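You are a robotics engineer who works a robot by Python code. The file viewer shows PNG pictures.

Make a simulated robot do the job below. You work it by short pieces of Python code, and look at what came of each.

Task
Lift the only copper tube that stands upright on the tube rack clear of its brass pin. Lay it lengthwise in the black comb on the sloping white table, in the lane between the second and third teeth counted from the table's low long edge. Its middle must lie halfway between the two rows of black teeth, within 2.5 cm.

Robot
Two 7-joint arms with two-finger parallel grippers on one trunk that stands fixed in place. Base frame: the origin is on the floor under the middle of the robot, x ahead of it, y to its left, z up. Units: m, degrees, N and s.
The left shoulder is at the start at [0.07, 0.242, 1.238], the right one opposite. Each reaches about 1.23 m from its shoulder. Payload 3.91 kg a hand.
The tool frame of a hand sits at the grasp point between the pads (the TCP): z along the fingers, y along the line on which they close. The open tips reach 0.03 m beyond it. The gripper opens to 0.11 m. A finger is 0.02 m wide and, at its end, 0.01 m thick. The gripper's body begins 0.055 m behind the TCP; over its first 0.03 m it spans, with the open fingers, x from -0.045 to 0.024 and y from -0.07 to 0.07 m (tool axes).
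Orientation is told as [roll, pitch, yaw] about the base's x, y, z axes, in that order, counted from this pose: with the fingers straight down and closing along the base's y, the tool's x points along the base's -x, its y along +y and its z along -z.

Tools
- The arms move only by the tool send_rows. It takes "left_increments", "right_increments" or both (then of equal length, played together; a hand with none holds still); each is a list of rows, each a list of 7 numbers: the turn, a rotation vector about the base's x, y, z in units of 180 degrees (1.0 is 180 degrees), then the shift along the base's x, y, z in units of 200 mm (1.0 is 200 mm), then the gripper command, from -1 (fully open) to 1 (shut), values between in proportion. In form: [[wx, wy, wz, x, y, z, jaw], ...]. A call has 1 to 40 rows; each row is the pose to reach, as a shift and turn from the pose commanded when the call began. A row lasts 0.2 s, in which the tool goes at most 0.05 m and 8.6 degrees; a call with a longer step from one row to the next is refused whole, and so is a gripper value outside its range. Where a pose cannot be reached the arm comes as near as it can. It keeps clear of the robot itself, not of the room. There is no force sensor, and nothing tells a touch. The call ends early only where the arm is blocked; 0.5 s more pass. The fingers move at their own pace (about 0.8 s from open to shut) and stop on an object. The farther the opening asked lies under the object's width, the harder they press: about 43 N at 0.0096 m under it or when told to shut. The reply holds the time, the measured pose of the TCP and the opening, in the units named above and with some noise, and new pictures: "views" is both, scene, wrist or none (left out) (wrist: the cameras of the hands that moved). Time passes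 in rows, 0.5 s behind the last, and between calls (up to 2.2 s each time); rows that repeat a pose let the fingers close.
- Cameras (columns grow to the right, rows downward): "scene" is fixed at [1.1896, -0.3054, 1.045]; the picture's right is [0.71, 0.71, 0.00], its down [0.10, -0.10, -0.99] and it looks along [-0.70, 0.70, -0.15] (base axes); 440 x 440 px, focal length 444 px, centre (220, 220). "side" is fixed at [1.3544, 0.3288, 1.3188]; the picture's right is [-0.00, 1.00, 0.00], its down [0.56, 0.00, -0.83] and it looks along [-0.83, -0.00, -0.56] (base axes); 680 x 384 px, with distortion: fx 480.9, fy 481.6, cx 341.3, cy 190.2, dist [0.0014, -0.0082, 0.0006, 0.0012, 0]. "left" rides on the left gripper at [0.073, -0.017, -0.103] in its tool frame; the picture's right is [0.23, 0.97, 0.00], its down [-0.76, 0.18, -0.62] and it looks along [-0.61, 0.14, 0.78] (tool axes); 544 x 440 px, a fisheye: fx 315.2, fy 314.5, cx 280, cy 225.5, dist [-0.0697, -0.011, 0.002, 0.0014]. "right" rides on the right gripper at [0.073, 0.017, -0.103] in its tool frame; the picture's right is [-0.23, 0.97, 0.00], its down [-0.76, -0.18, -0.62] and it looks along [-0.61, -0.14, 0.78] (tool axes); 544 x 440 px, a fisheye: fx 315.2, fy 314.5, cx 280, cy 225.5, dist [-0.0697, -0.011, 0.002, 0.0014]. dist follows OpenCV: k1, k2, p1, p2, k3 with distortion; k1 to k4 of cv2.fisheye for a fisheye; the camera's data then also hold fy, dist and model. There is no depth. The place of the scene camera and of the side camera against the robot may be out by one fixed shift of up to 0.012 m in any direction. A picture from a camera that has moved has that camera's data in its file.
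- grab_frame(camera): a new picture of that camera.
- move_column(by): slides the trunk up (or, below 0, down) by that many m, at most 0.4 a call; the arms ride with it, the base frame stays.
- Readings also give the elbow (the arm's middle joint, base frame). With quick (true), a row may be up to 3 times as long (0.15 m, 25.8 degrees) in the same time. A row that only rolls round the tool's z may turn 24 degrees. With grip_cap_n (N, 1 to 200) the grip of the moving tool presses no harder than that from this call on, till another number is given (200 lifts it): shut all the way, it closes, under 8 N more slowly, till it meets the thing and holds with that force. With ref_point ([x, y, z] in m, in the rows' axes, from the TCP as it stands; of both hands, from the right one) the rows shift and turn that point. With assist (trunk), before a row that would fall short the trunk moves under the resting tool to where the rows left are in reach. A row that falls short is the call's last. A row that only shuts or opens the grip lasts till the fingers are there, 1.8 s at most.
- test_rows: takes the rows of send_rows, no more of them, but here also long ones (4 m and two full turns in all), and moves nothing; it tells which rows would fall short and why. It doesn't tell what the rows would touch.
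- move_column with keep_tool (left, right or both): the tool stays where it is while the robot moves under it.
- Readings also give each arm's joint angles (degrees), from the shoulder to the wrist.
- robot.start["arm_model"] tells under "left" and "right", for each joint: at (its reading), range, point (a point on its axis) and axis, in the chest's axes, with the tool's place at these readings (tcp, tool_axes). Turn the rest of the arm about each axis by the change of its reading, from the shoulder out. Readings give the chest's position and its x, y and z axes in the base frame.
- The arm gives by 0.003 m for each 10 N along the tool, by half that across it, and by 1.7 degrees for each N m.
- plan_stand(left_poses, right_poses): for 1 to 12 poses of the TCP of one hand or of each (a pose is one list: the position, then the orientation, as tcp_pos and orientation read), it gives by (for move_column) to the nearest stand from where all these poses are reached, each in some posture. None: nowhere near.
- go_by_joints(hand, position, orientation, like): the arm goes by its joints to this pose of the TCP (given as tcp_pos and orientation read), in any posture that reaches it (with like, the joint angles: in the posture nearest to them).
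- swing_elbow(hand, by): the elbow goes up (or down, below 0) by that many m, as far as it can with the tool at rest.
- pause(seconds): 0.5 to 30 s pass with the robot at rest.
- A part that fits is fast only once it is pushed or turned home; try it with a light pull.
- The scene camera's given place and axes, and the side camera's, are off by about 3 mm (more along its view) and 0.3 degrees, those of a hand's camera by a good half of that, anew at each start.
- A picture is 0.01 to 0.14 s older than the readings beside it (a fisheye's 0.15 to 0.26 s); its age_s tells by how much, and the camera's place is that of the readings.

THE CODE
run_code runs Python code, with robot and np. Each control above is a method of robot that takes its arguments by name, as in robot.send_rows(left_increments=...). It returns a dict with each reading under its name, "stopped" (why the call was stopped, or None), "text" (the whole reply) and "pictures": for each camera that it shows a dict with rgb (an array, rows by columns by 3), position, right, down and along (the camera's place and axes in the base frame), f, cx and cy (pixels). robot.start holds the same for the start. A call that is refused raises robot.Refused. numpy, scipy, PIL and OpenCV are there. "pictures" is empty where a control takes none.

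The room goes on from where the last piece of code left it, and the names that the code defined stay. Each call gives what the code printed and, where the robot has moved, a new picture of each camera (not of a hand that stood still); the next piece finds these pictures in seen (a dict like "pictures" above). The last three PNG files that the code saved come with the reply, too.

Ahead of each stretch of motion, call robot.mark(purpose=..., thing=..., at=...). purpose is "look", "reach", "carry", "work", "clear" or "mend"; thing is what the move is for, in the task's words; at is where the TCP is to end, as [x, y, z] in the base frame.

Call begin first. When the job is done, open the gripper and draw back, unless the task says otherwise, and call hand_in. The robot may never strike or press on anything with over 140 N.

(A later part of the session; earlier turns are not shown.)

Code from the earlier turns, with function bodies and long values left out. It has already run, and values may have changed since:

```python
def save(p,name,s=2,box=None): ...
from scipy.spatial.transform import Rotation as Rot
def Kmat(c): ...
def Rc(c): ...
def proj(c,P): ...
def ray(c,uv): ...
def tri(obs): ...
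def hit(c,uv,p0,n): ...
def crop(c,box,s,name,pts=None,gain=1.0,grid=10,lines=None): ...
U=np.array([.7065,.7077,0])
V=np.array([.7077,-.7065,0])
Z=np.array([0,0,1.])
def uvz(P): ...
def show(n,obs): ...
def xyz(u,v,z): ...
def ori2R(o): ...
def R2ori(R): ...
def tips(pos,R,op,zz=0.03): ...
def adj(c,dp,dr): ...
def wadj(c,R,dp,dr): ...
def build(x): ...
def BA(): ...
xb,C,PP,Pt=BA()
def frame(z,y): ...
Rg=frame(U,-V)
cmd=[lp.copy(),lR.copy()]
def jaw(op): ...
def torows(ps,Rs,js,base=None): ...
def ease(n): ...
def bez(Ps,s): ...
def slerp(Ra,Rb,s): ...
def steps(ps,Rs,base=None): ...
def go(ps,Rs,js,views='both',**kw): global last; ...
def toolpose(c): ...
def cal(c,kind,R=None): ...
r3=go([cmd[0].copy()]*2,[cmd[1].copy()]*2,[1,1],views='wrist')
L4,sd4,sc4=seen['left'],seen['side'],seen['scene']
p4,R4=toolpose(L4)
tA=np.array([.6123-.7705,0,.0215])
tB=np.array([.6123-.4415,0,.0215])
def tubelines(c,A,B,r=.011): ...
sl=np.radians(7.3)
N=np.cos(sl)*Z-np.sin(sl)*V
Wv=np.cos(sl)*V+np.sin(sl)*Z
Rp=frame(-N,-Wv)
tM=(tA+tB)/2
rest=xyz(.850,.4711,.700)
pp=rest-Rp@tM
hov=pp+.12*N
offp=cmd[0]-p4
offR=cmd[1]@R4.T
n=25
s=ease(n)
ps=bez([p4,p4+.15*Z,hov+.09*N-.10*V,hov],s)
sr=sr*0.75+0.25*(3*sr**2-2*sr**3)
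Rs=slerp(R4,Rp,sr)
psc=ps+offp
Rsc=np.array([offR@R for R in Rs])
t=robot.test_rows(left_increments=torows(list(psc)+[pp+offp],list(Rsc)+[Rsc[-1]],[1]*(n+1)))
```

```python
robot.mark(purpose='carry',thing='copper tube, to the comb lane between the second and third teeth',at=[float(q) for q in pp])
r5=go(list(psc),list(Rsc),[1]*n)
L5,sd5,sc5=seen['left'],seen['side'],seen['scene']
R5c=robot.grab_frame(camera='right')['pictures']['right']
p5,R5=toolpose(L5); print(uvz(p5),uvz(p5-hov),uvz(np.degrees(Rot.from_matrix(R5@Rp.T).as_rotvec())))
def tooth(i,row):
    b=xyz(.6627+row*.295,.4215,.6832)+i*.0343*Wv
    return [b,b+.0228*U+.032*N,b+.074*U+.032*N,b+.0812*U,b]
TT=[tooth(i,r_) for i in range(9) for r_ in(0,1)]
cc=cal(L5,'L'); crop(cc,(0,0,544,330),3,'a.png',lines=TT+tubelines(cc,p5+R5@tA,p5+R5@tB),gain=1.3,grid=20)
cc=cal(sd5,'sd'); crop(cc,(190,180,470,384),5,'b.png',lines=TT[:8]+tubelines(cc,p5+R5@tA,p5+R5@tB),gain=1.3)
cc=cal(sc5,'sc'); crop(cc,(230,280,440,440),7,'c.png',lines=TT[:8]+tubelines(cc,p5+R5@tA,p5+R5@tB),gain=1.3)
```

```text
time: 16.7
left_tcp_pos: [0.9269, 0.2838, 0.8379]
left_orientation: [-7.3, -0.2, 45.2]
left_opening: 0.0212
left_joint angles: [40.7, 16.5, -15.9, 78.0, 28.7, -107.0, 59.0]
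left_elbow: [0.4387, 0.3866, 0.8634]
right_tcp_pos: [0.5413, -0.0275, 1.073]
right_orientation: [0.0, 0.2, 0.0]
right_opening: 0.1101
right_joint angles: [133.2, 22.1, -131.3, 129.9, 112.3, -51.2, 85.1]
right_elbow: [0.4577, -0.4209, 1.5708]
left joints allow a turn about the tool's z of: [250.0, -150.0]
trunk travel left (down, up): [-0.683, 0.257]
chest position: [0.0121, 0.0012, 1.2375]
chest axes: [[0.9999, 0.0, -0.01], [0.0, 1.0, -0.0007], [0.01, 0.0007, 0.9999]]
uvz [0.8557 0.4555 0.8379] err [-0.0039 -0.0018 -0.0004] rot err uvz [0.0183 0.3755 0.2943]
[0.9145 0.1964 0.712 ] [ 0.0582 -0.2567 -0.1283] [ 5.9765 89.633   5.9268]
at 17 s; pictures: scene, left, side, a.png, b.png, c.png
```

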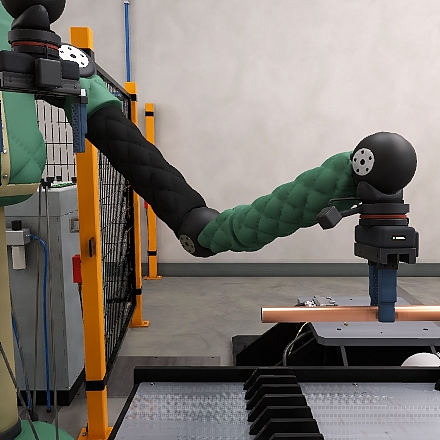

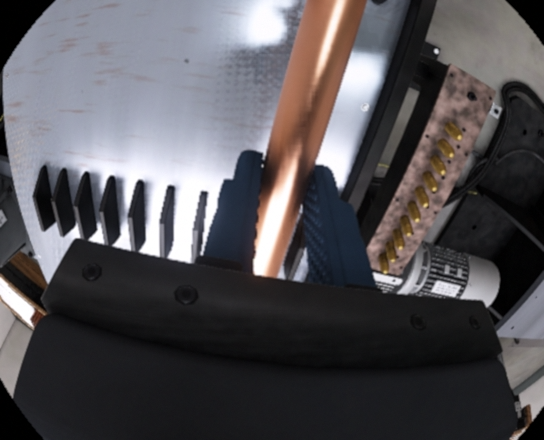

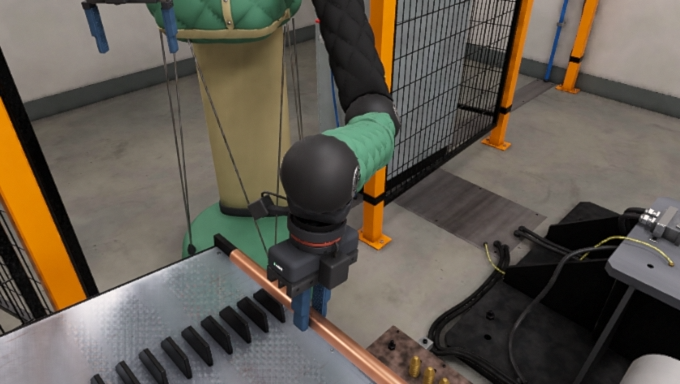

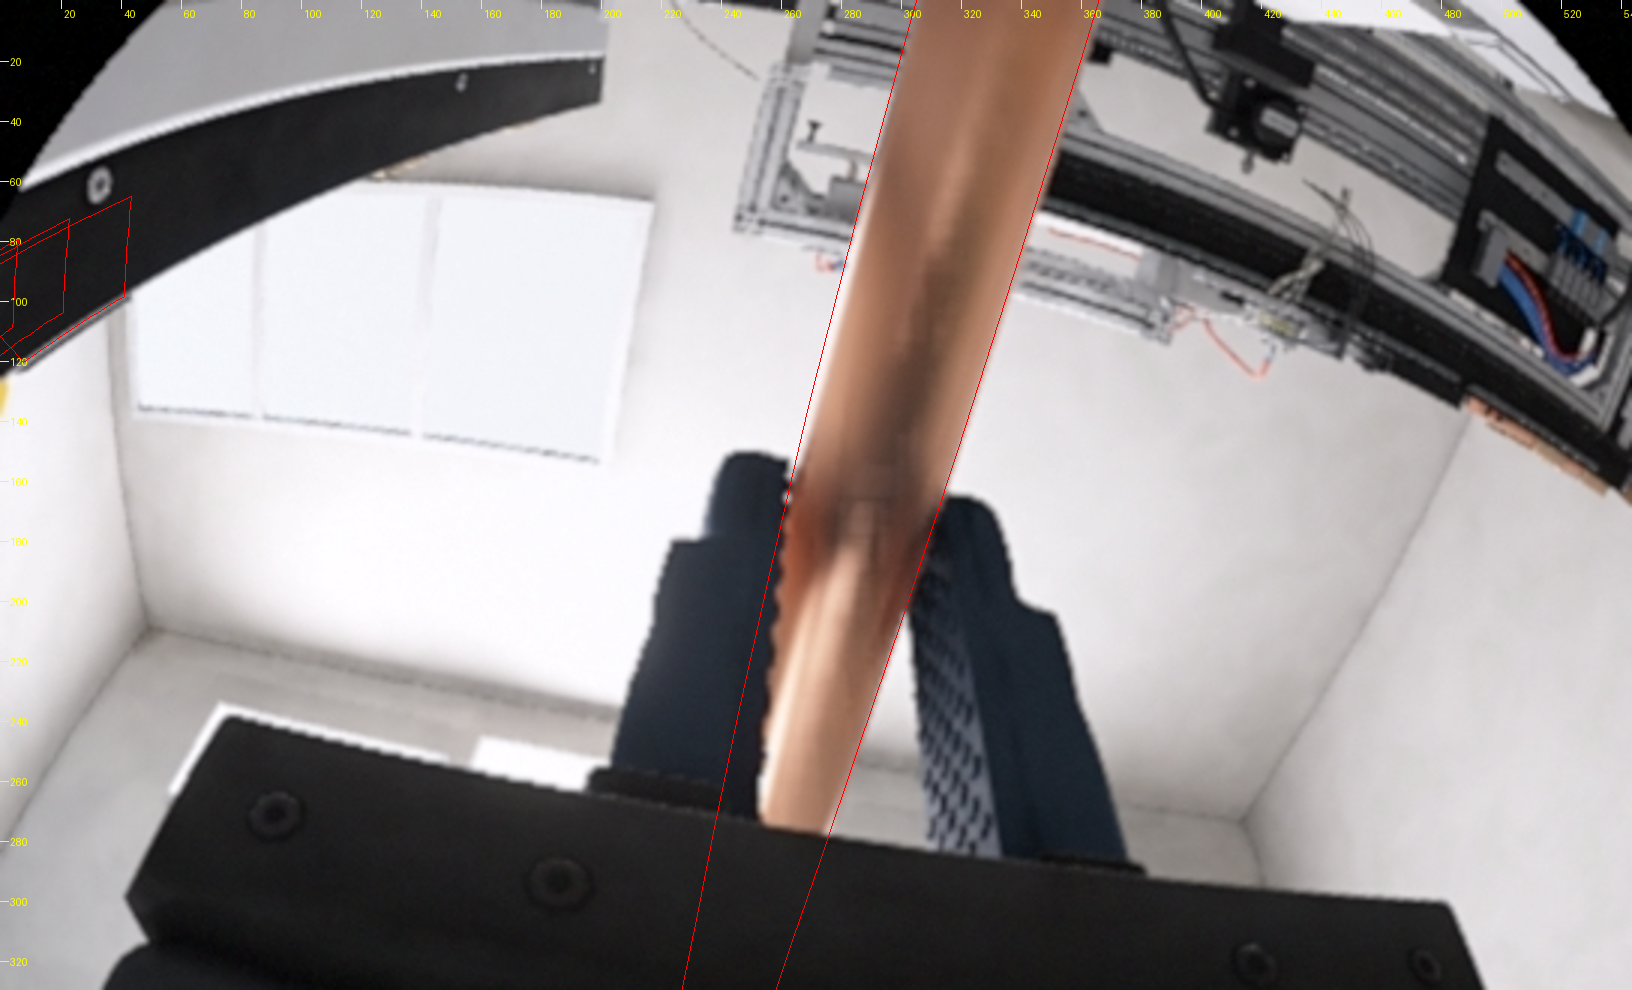

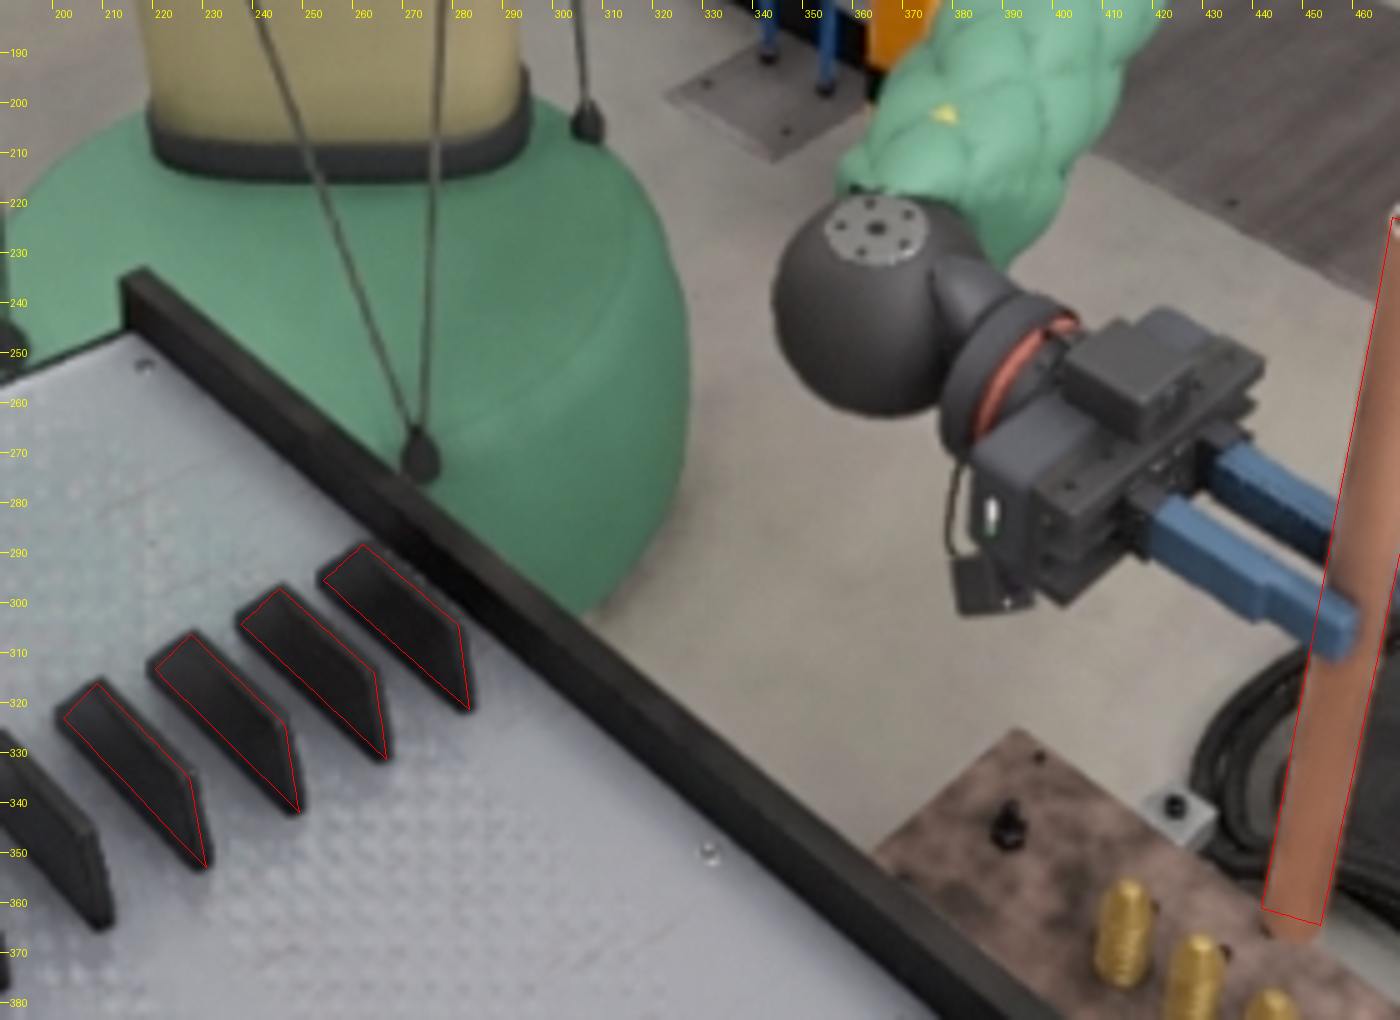

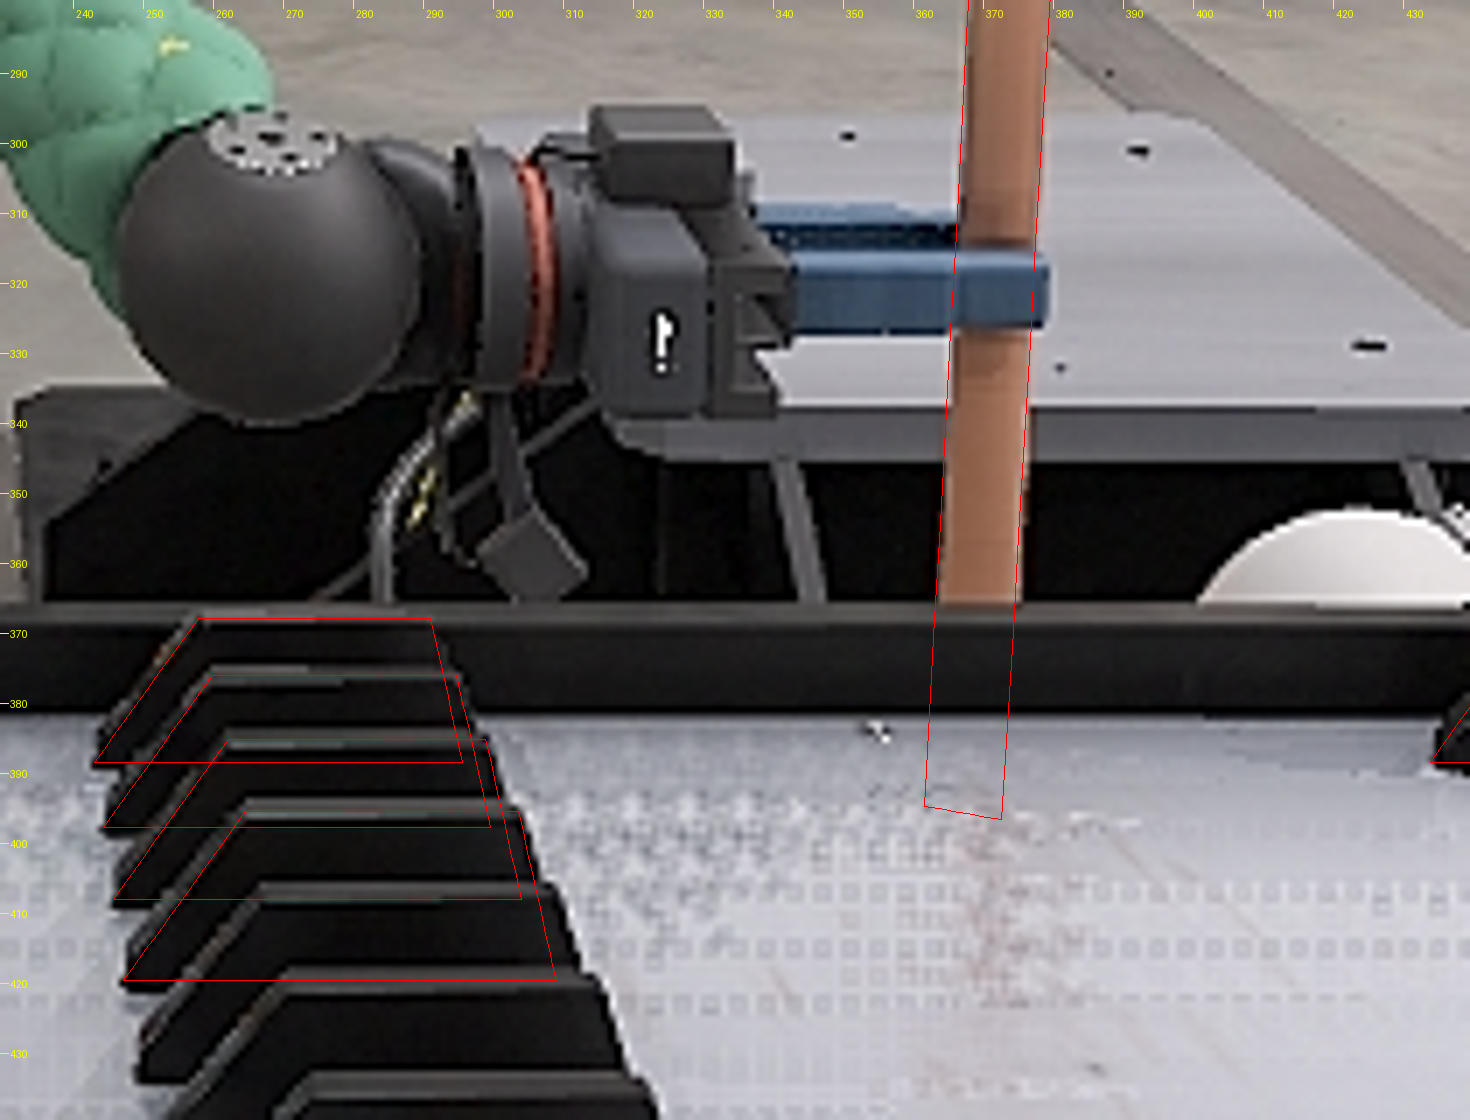

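```python
L5,sd5,sc5=seen['left'],seen['side'],seen['scene']
p5,R5=toolpose(L5); print(uvz(p5),uvz(p5-hov),uvz(np.degrees(Rot.from_matrix(R5@Rp.T).as_rotvec())))
cc=cal(L5,'L'); crop(cc,(20,130,370,300),5,'a.png',lines=TT+tubelines(cc,p5+R5@tA,p5+R5@tB),gain=1.5,grid=10)
cc=cal(sd5,'sd'); crop(cc,(200,230,430,384),7,'b.png',lines=TT[:8]+tubelines(cc,p5+R5@tA,p5+R5@tB),gain=1.3)
cc=cal(sc5,'sc'); crop(cc,(240,280,440,400),8,'c.png',lines=TT[:8]+tubelines(cc,p5+R5@tA,p5+R5@tB),gain=1.3)
```

```text
[0.8581 0.454  0.8383] [ 0.0018  0.0009 -0.0021] [-0.0051  0.1558  0.1799]
at 17 s; pictures: a.png, b.png, c.png
```

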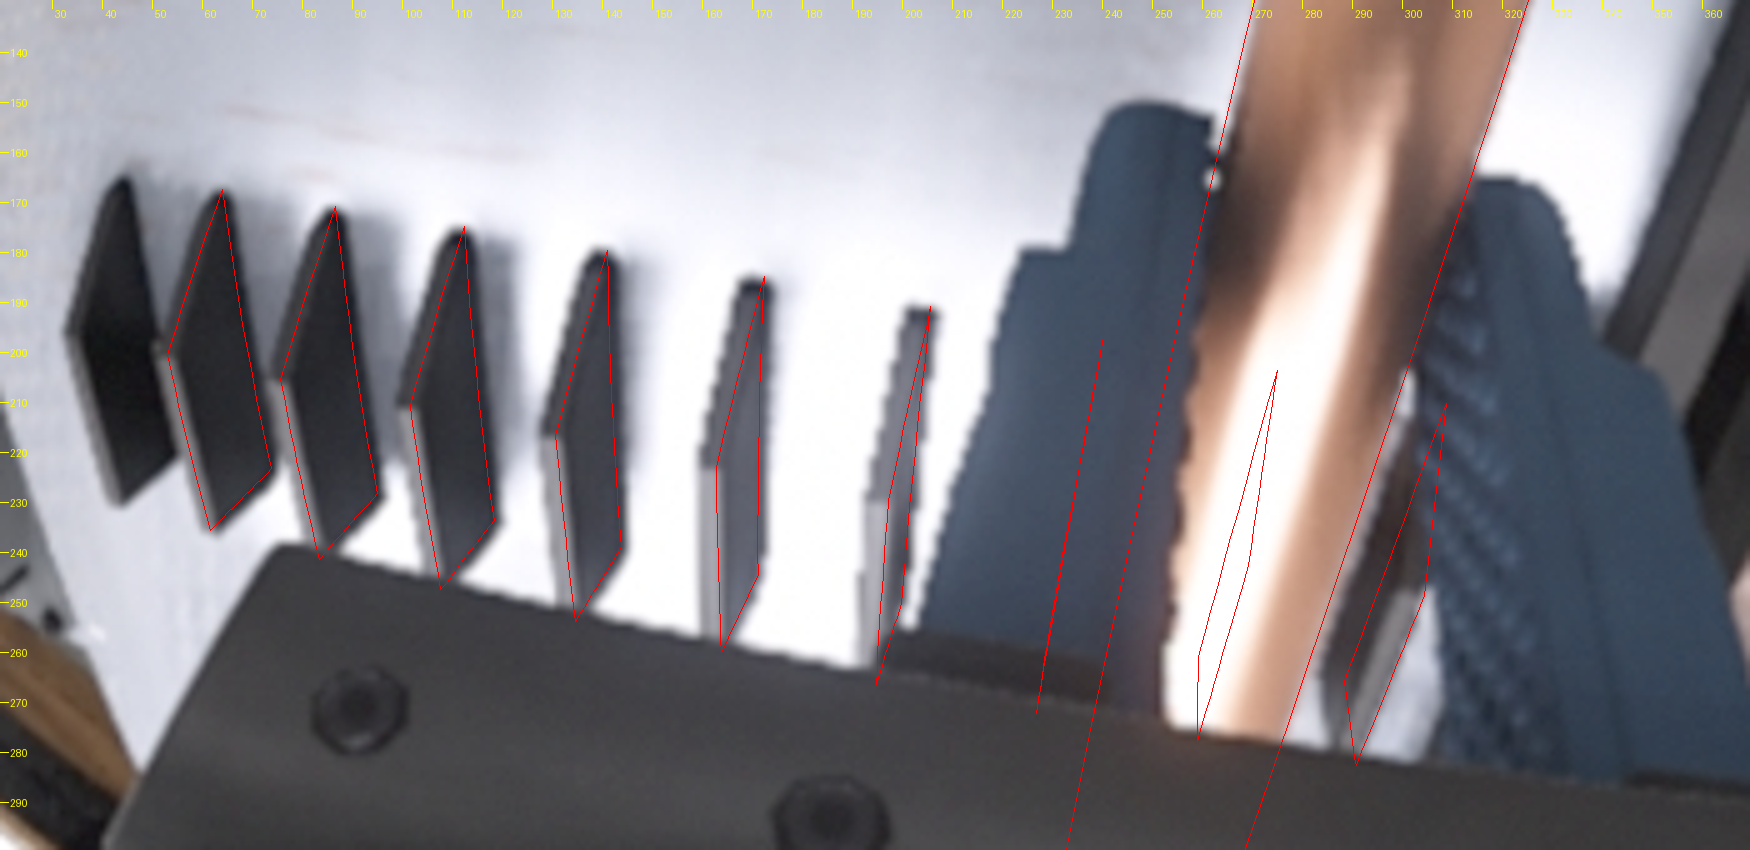

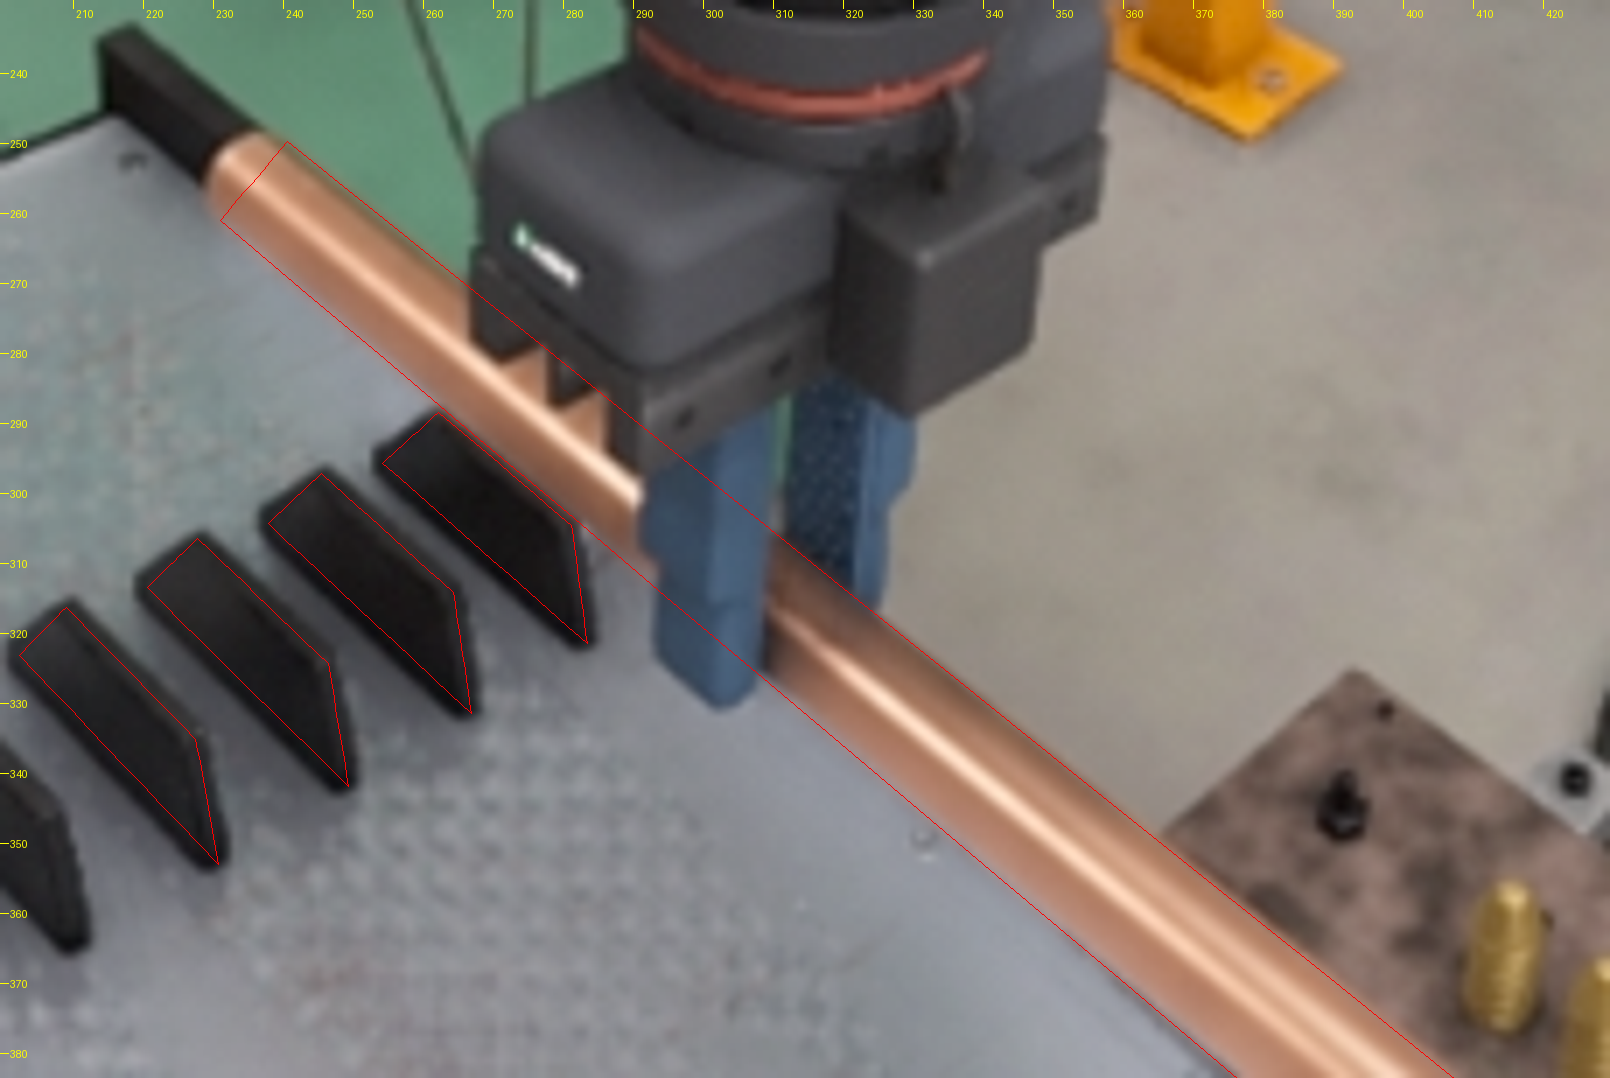

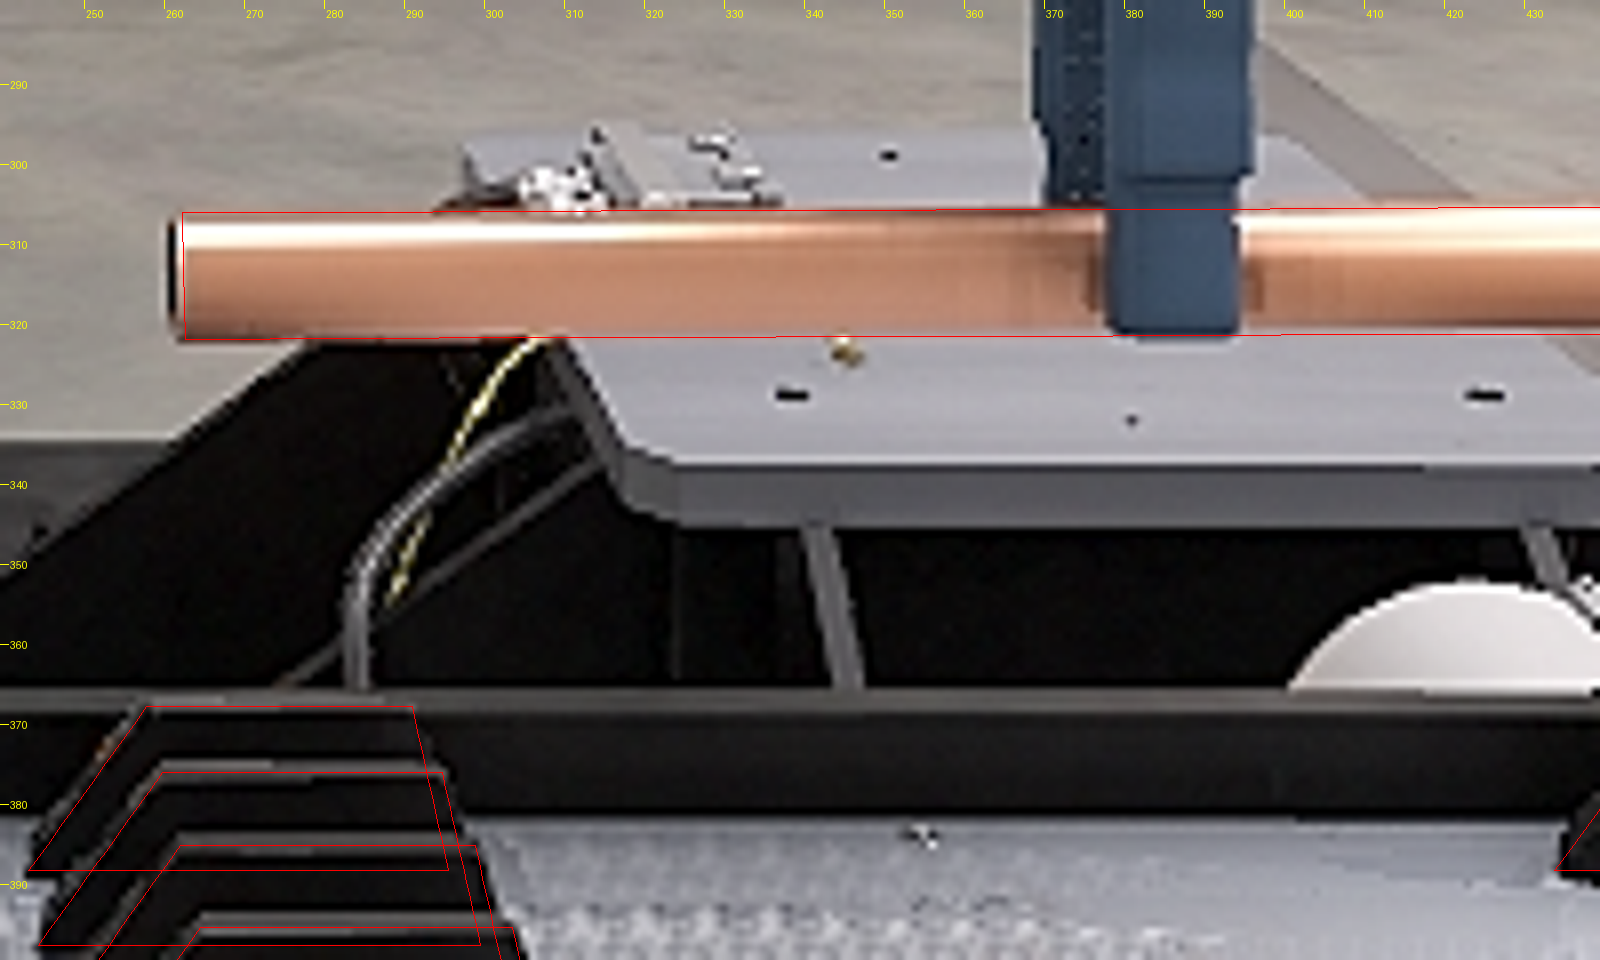

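```python
cc=cal(L5,'L')
crop(cc,(335,0,445,125),10,'a.png',pts=[Pt['screw2']],lines=TT,gain=1.3,grid=5)
crop(L5,(120,170,320,290),8,'b.png',gain=1.2,grid=5)
cr=cal(R5c,'R',ori2R(last['right_orientation'])); crop(cr,(340,130,544,300),6,'c.png',lines=TT+tubelines(cr,p5+R5@tA,p5+R5@tB))
b0=xyz(.6627,.4215,.6832)
def tb(P): d=np.array(P)-b0; return np.array([d@U,d@Wv,d@N])
print('screw2',tb(Pt['screw2']),tb(hit(cc,(365,107),Pt['screw2'],N)))
for i,uv in [(3,(203.8,191.3)),(4,(170.2,185.3)),(5,(139.3,179.5)),(6,(110.8,175.3)),(7,(85.5,171.2)),(8,(63,167.5))]:
    q=tb(hit(cc,uv,b0+.003*N,N)); print(i+1,q,q[1]-i*.0343)
for i,uv in [(3,(194.7,230)),(4,(161.3,223)),(5,(129.3,216.5)),(6,(100.3,211)),(7,(74.8,205.5)),(8,(52,200))]:
    q=tb(hit(cc,uv,b0+.032*N,N)); print(i+1,q,q[1]-i*.0343)
for k in Pt:
    if k[0] in 'TB': print(k,tb(Pt[k]),tb(Pt[k])[1]-(int(k[2])-1)*.0343)
print('tube',tb(p5+R5@tA),tb(p5+R5@tB))
```

```text
screw2 [ 0.1781 -0.0179  0.0007] [ 0.1786 -0.0166  0.0007]
4 [0.294  0.1043 0.003 ] 0.0013653513982983534
5 [0.2939 0.1386 0.003 ] 0.0013700167230447091
6 [0.2933 0.1722 0.003 ] 0.000723518441115234
7 [0.2938 0.2062 0.003 ] 0.0003925603404066891
8 [0.2937 0.2398 0.003 ] -0.0002773319869457669
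9 [0.2933 0.2737 0.003 ] -0.0007466083901975229
4 [0.319  0.1053 0.032 ] 0.002380035917197612
5 [0.3182 0.1387 0.032 ] 0.0015161363142278672
6 [0.318 0.173 0.032] 0.0015408799654594851
7 [0.3185 0.2074 0.032 ] 0.0016343249463510734
8 [0.3183 0.2414 0.032 ] 0.0013109793876130982
9 [0.3175 0.276  0.032 ] 0.0016018169857521802
TL1 [ 0.0231 -0.0015  0.032 ] -0.001490201112112554
TL2 [0.0225 0.034  0.0327] -0.0002527486029147083
TL3 [0.0228 0.0681 0.0329] -0.000520716630421067
TL4 [0.0226 0.1018 0.0326] -0.0010843897623694088
TL5 [0.0225 0.1363 0.0322] -0.0009000103877100374
TL6 [0.0228 0.1705 0.033 ] -0.0009545753939710633
TL7 [0.0226 0.2048 0.0325] -0.0009688322154782492
TR1 [ 0.0746 -0.0002  0.0322] -0.0001793955391883994
TR2 [0.0737 0.0348 0.033 ] 0.00048471173907870674
TR3 [0.0739 0.0693 0.0336] 0.0007329597239141838
TR4 [0.074  0.1031 0.0335] 0.00021805767892275896
TR5 [0.0736 0.1377 0.0332] 0.0004753856644408583
TR6 [0.074  0.1722 0.0339] 0.0006939387174770828
TR7 [0.0743 0.2057 0.0331] -8.036050828488794e-05
BL1 [-0.0001  0.0025 -0.0002] 0.002514578646541904
BL2 [ 0.0004  0.0363 -0.0004] 0.00199845560800814
BL3 [-0.0002  0.0704 -0.0008] 0.0017704760644903922
BL4 [-0.      0.105  -0.0011] 0.002104682978345346
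BL5 [ 0.0002  0.1395 -0.0009] 0.0023219959956968517
BR1 [ 0.082  -0.0001  0.0002] -0.00013009010033019638
BR2 [ 0.0814  0.0332 -0.0011] -0.0010691918574875434
BR3 [ 0.0811  0.0676 -0.0013] -0.0010239694463469035
tube [0.3537 0.0515 0.1287] [0.0247 0.0524 0.1277]
at 17 s; pictures: a.png, b.png, c.png
```

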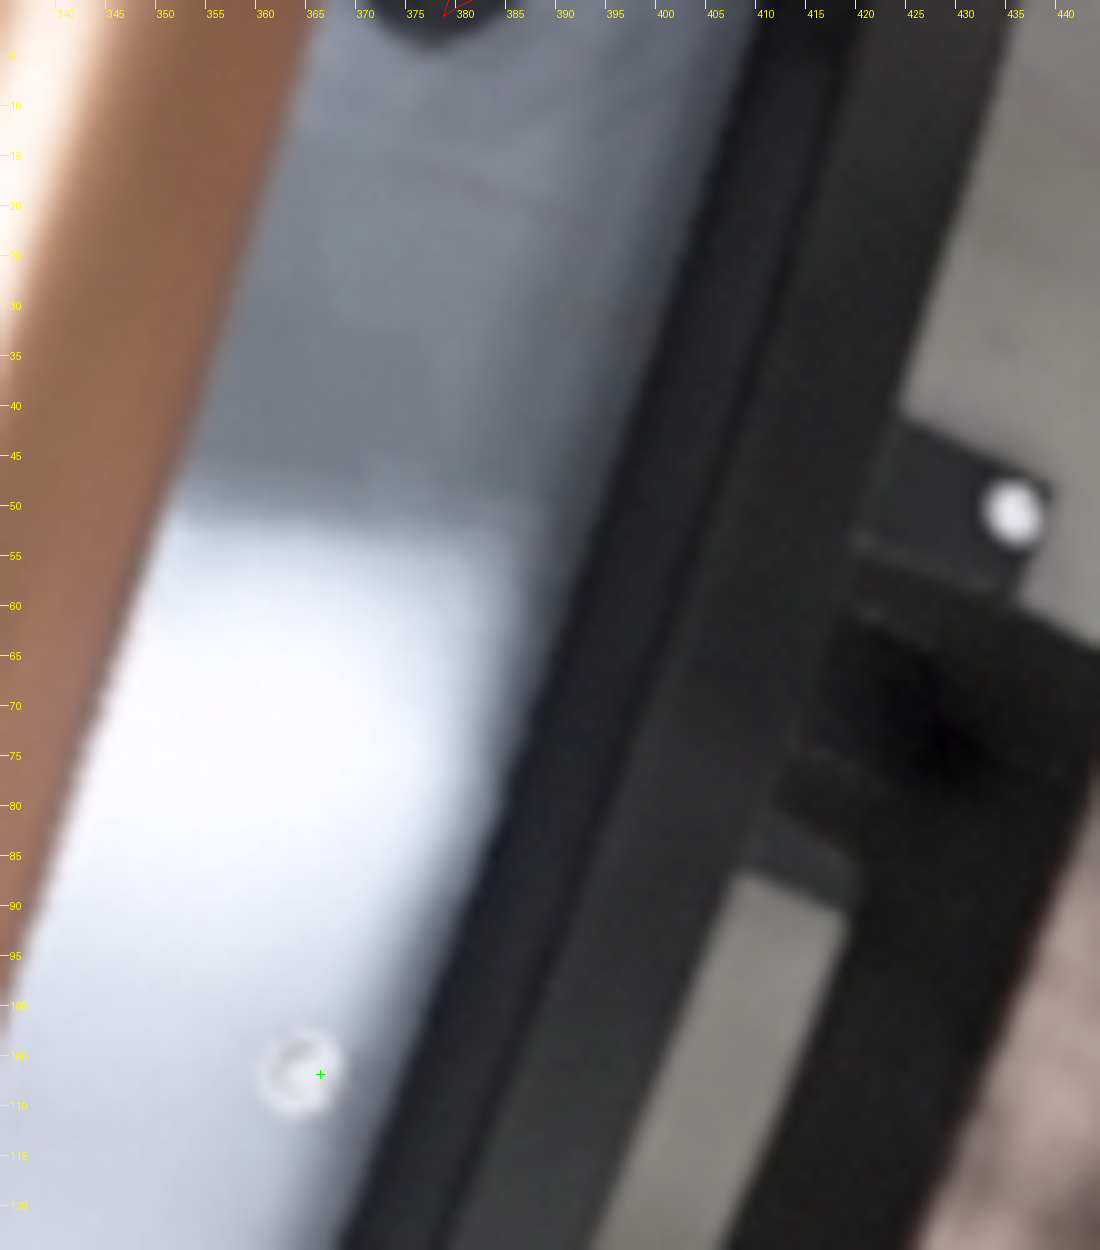

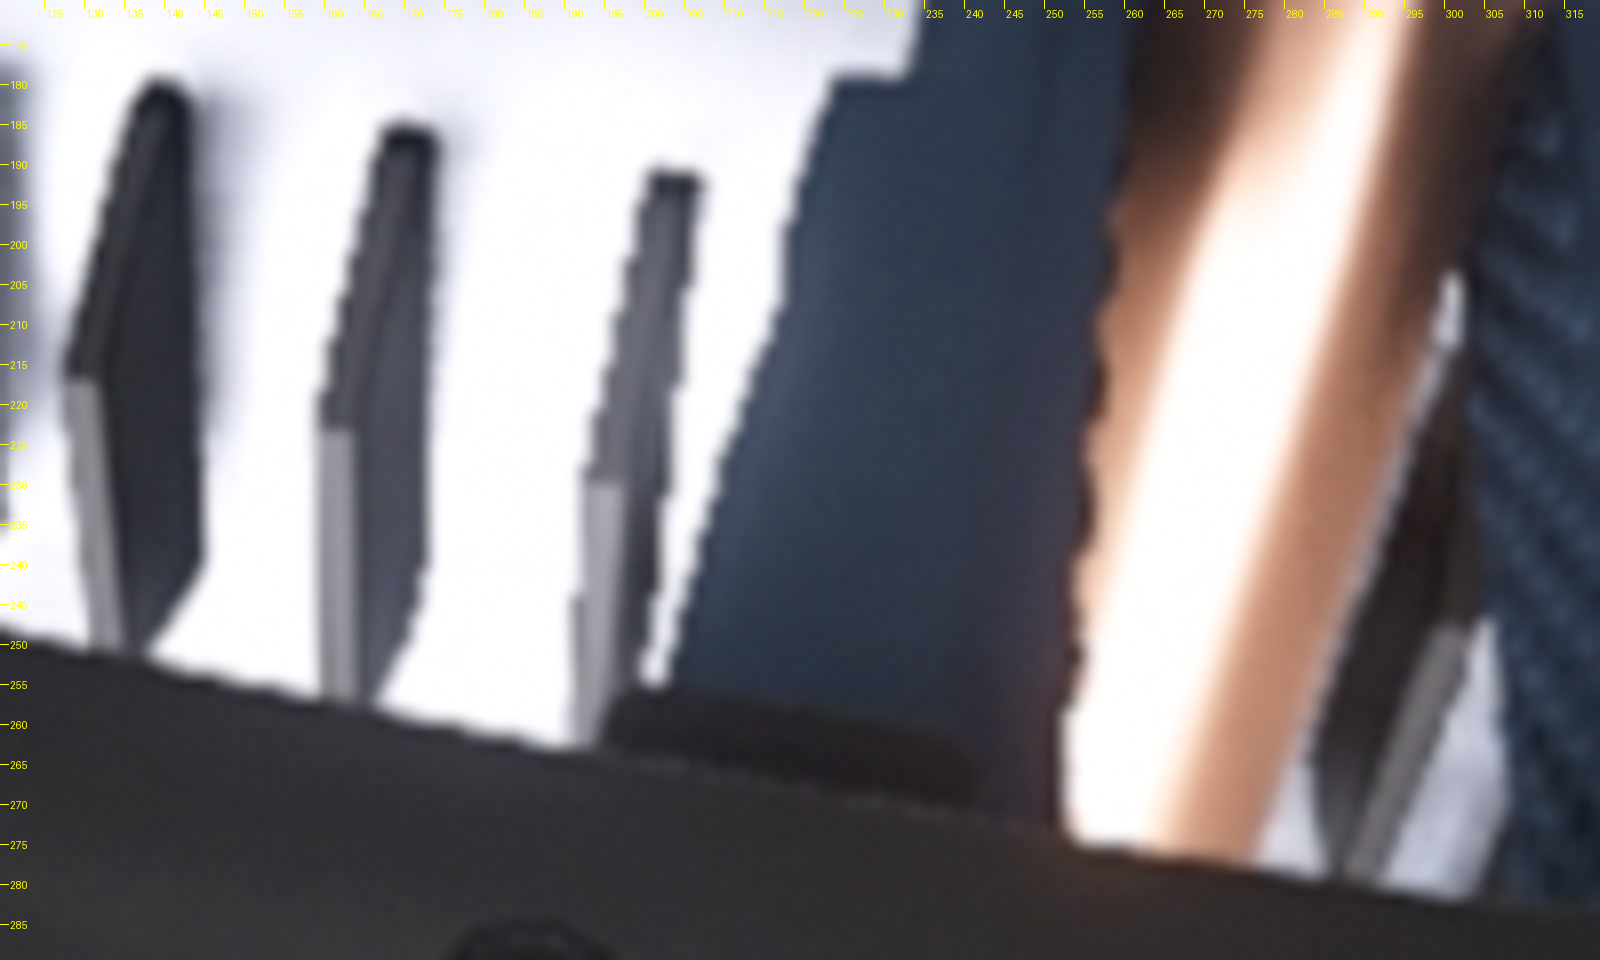

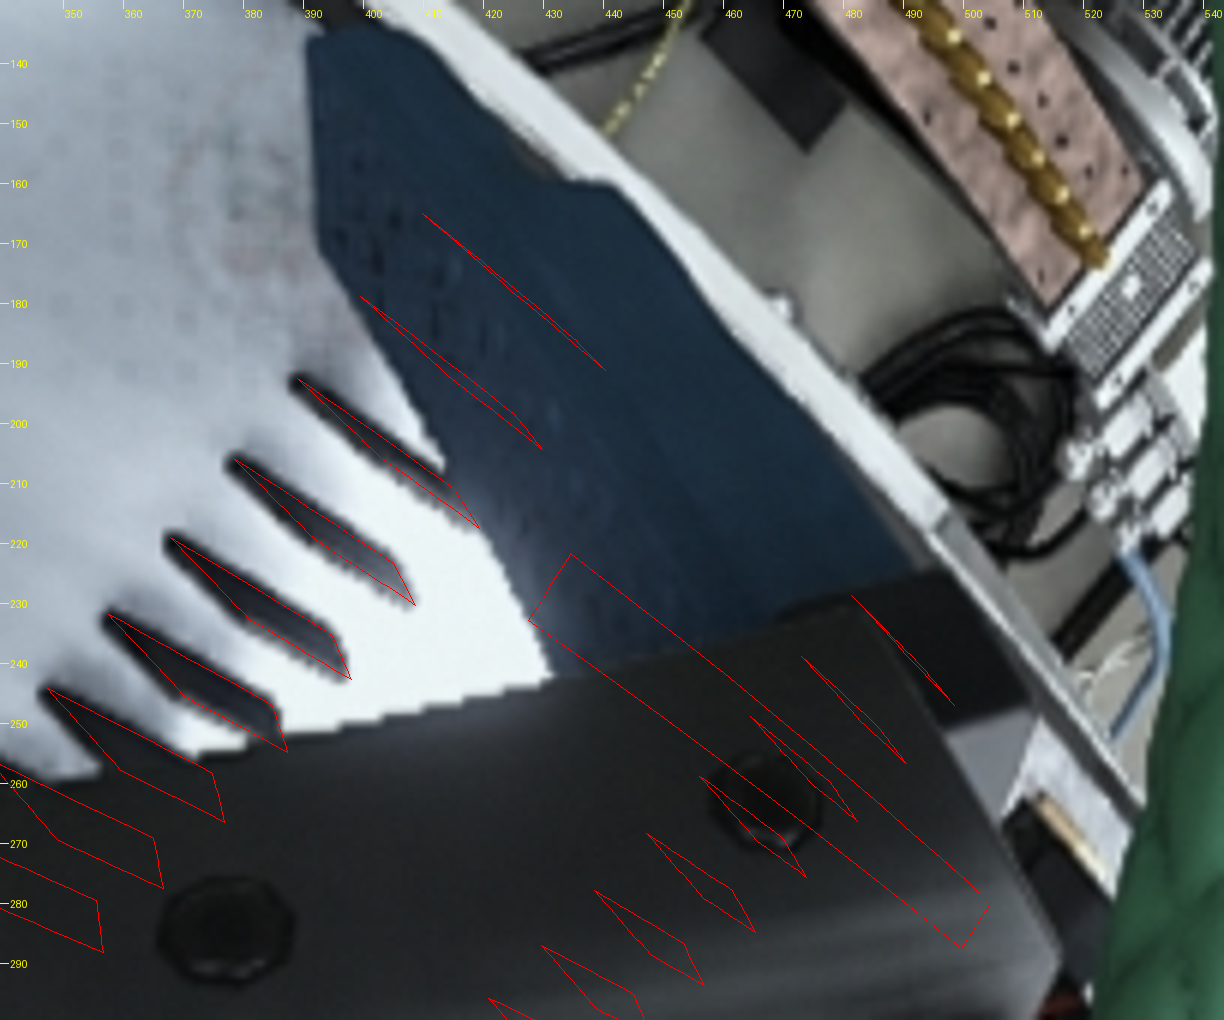

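```python
a=cmd[0].copy(); Ra=cmd[1].copy()
tgt=a-.078*N+.0013*Wv
Rt=Rot.from_rotvec(np.radians(-.27*N+0.1*Wv*0)).as_matrix()@Ra
s=ease(8)
r6=go(list(a+np.outer(s,tgt-a)),list(slerp(Ra,Rt,s)),[1]*8)
```

```text
time: 18.7
left_tcp_pos: [0.9343, 0.2763, 0.7622]
left_orientation: [-7.3, -0.1, 44.7]
left_opening: 0.0212
left_joint angles: [38.9, 15.2, -17.0, 72.2, 27.1, -99.8, 56.9]
left_elbow: [0.4262, 0.3715, 0.8549]
right_tcp_pos: [0.5412, -0.0276, 1.0731]
right_orientation: [0.0, 0.2, 0.0]
right_opening: 0.1101
right_joint angles: [133.2, 22.1, -131.3, 129.9, 112.3, -51.2, 85.1]
right_elbow: [0.4577, -0.4209, 1.5708]
left joints allow a turn about the tool's z of: [250.0, -140.0]
trunk travel left (down, up): [-0.683, 0.257]
chest position: [0.012, 0.0011, 1.2375]
chest axes: [[1.0, 0.0, -0.01], [0.0, 1.0, -0.0007], [0.01, 0.0007, 1.0]]
uvz [0.8556 0.466  0.7622] err [-0.0039 -0.0024  0.0011] rot err uvz [0.0165 0.2413 0.0621]
at 19 s; pictures: scene, left, side
```

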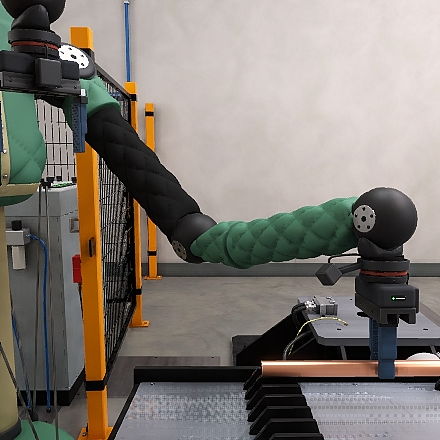

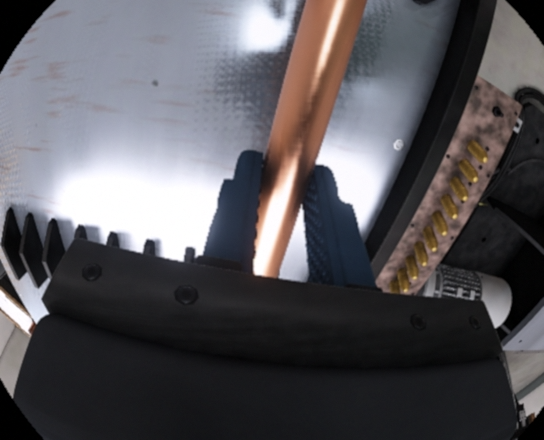

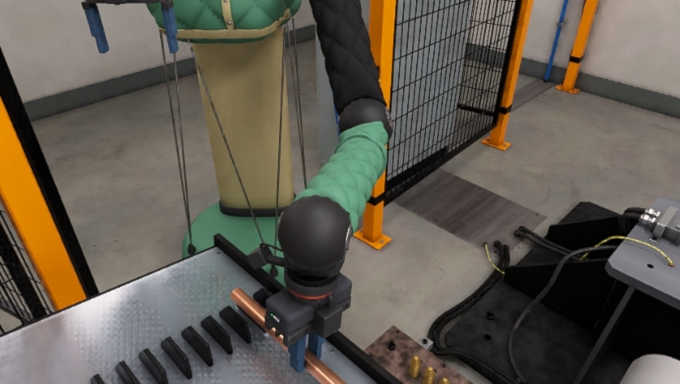

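```python
L6,sd6,sc6=seen['left'],seen['side'],seen['scene']
p6,R6=toolpose(L6); print('tube',tb(p6+R6@tA),tb(p6+R6@tB))
cc=cal(L6,'L'); crop(cc,(20,0,450,300),4,'a.png',lines=TT+tubelines(cc,p6+R6@tA,p6+R6@tB),pts=[Pt['screw2']],gain=1.3,grid=10)
cc=cal(sd6,'sd'); crop(cc,(200,260,380,384),9,'b.png',lines=TT[:8]+tubelines(cc,p6+R6@tA,p6+R6@tB),gain=1.3)
cc=cal(sc6,'sc'); crop(cc,(240,330,440,420),8,'c.png',lines=TT[:8]+tubelines(cc,p6+R6@tA,p6+R6@tB),gain=1.3)
```

```text
tube [0.3531 0.0541 0.0508] [0.0241 0.0521 0.0503]
at 19 s; pictures: a.png, b.png, c.png
```

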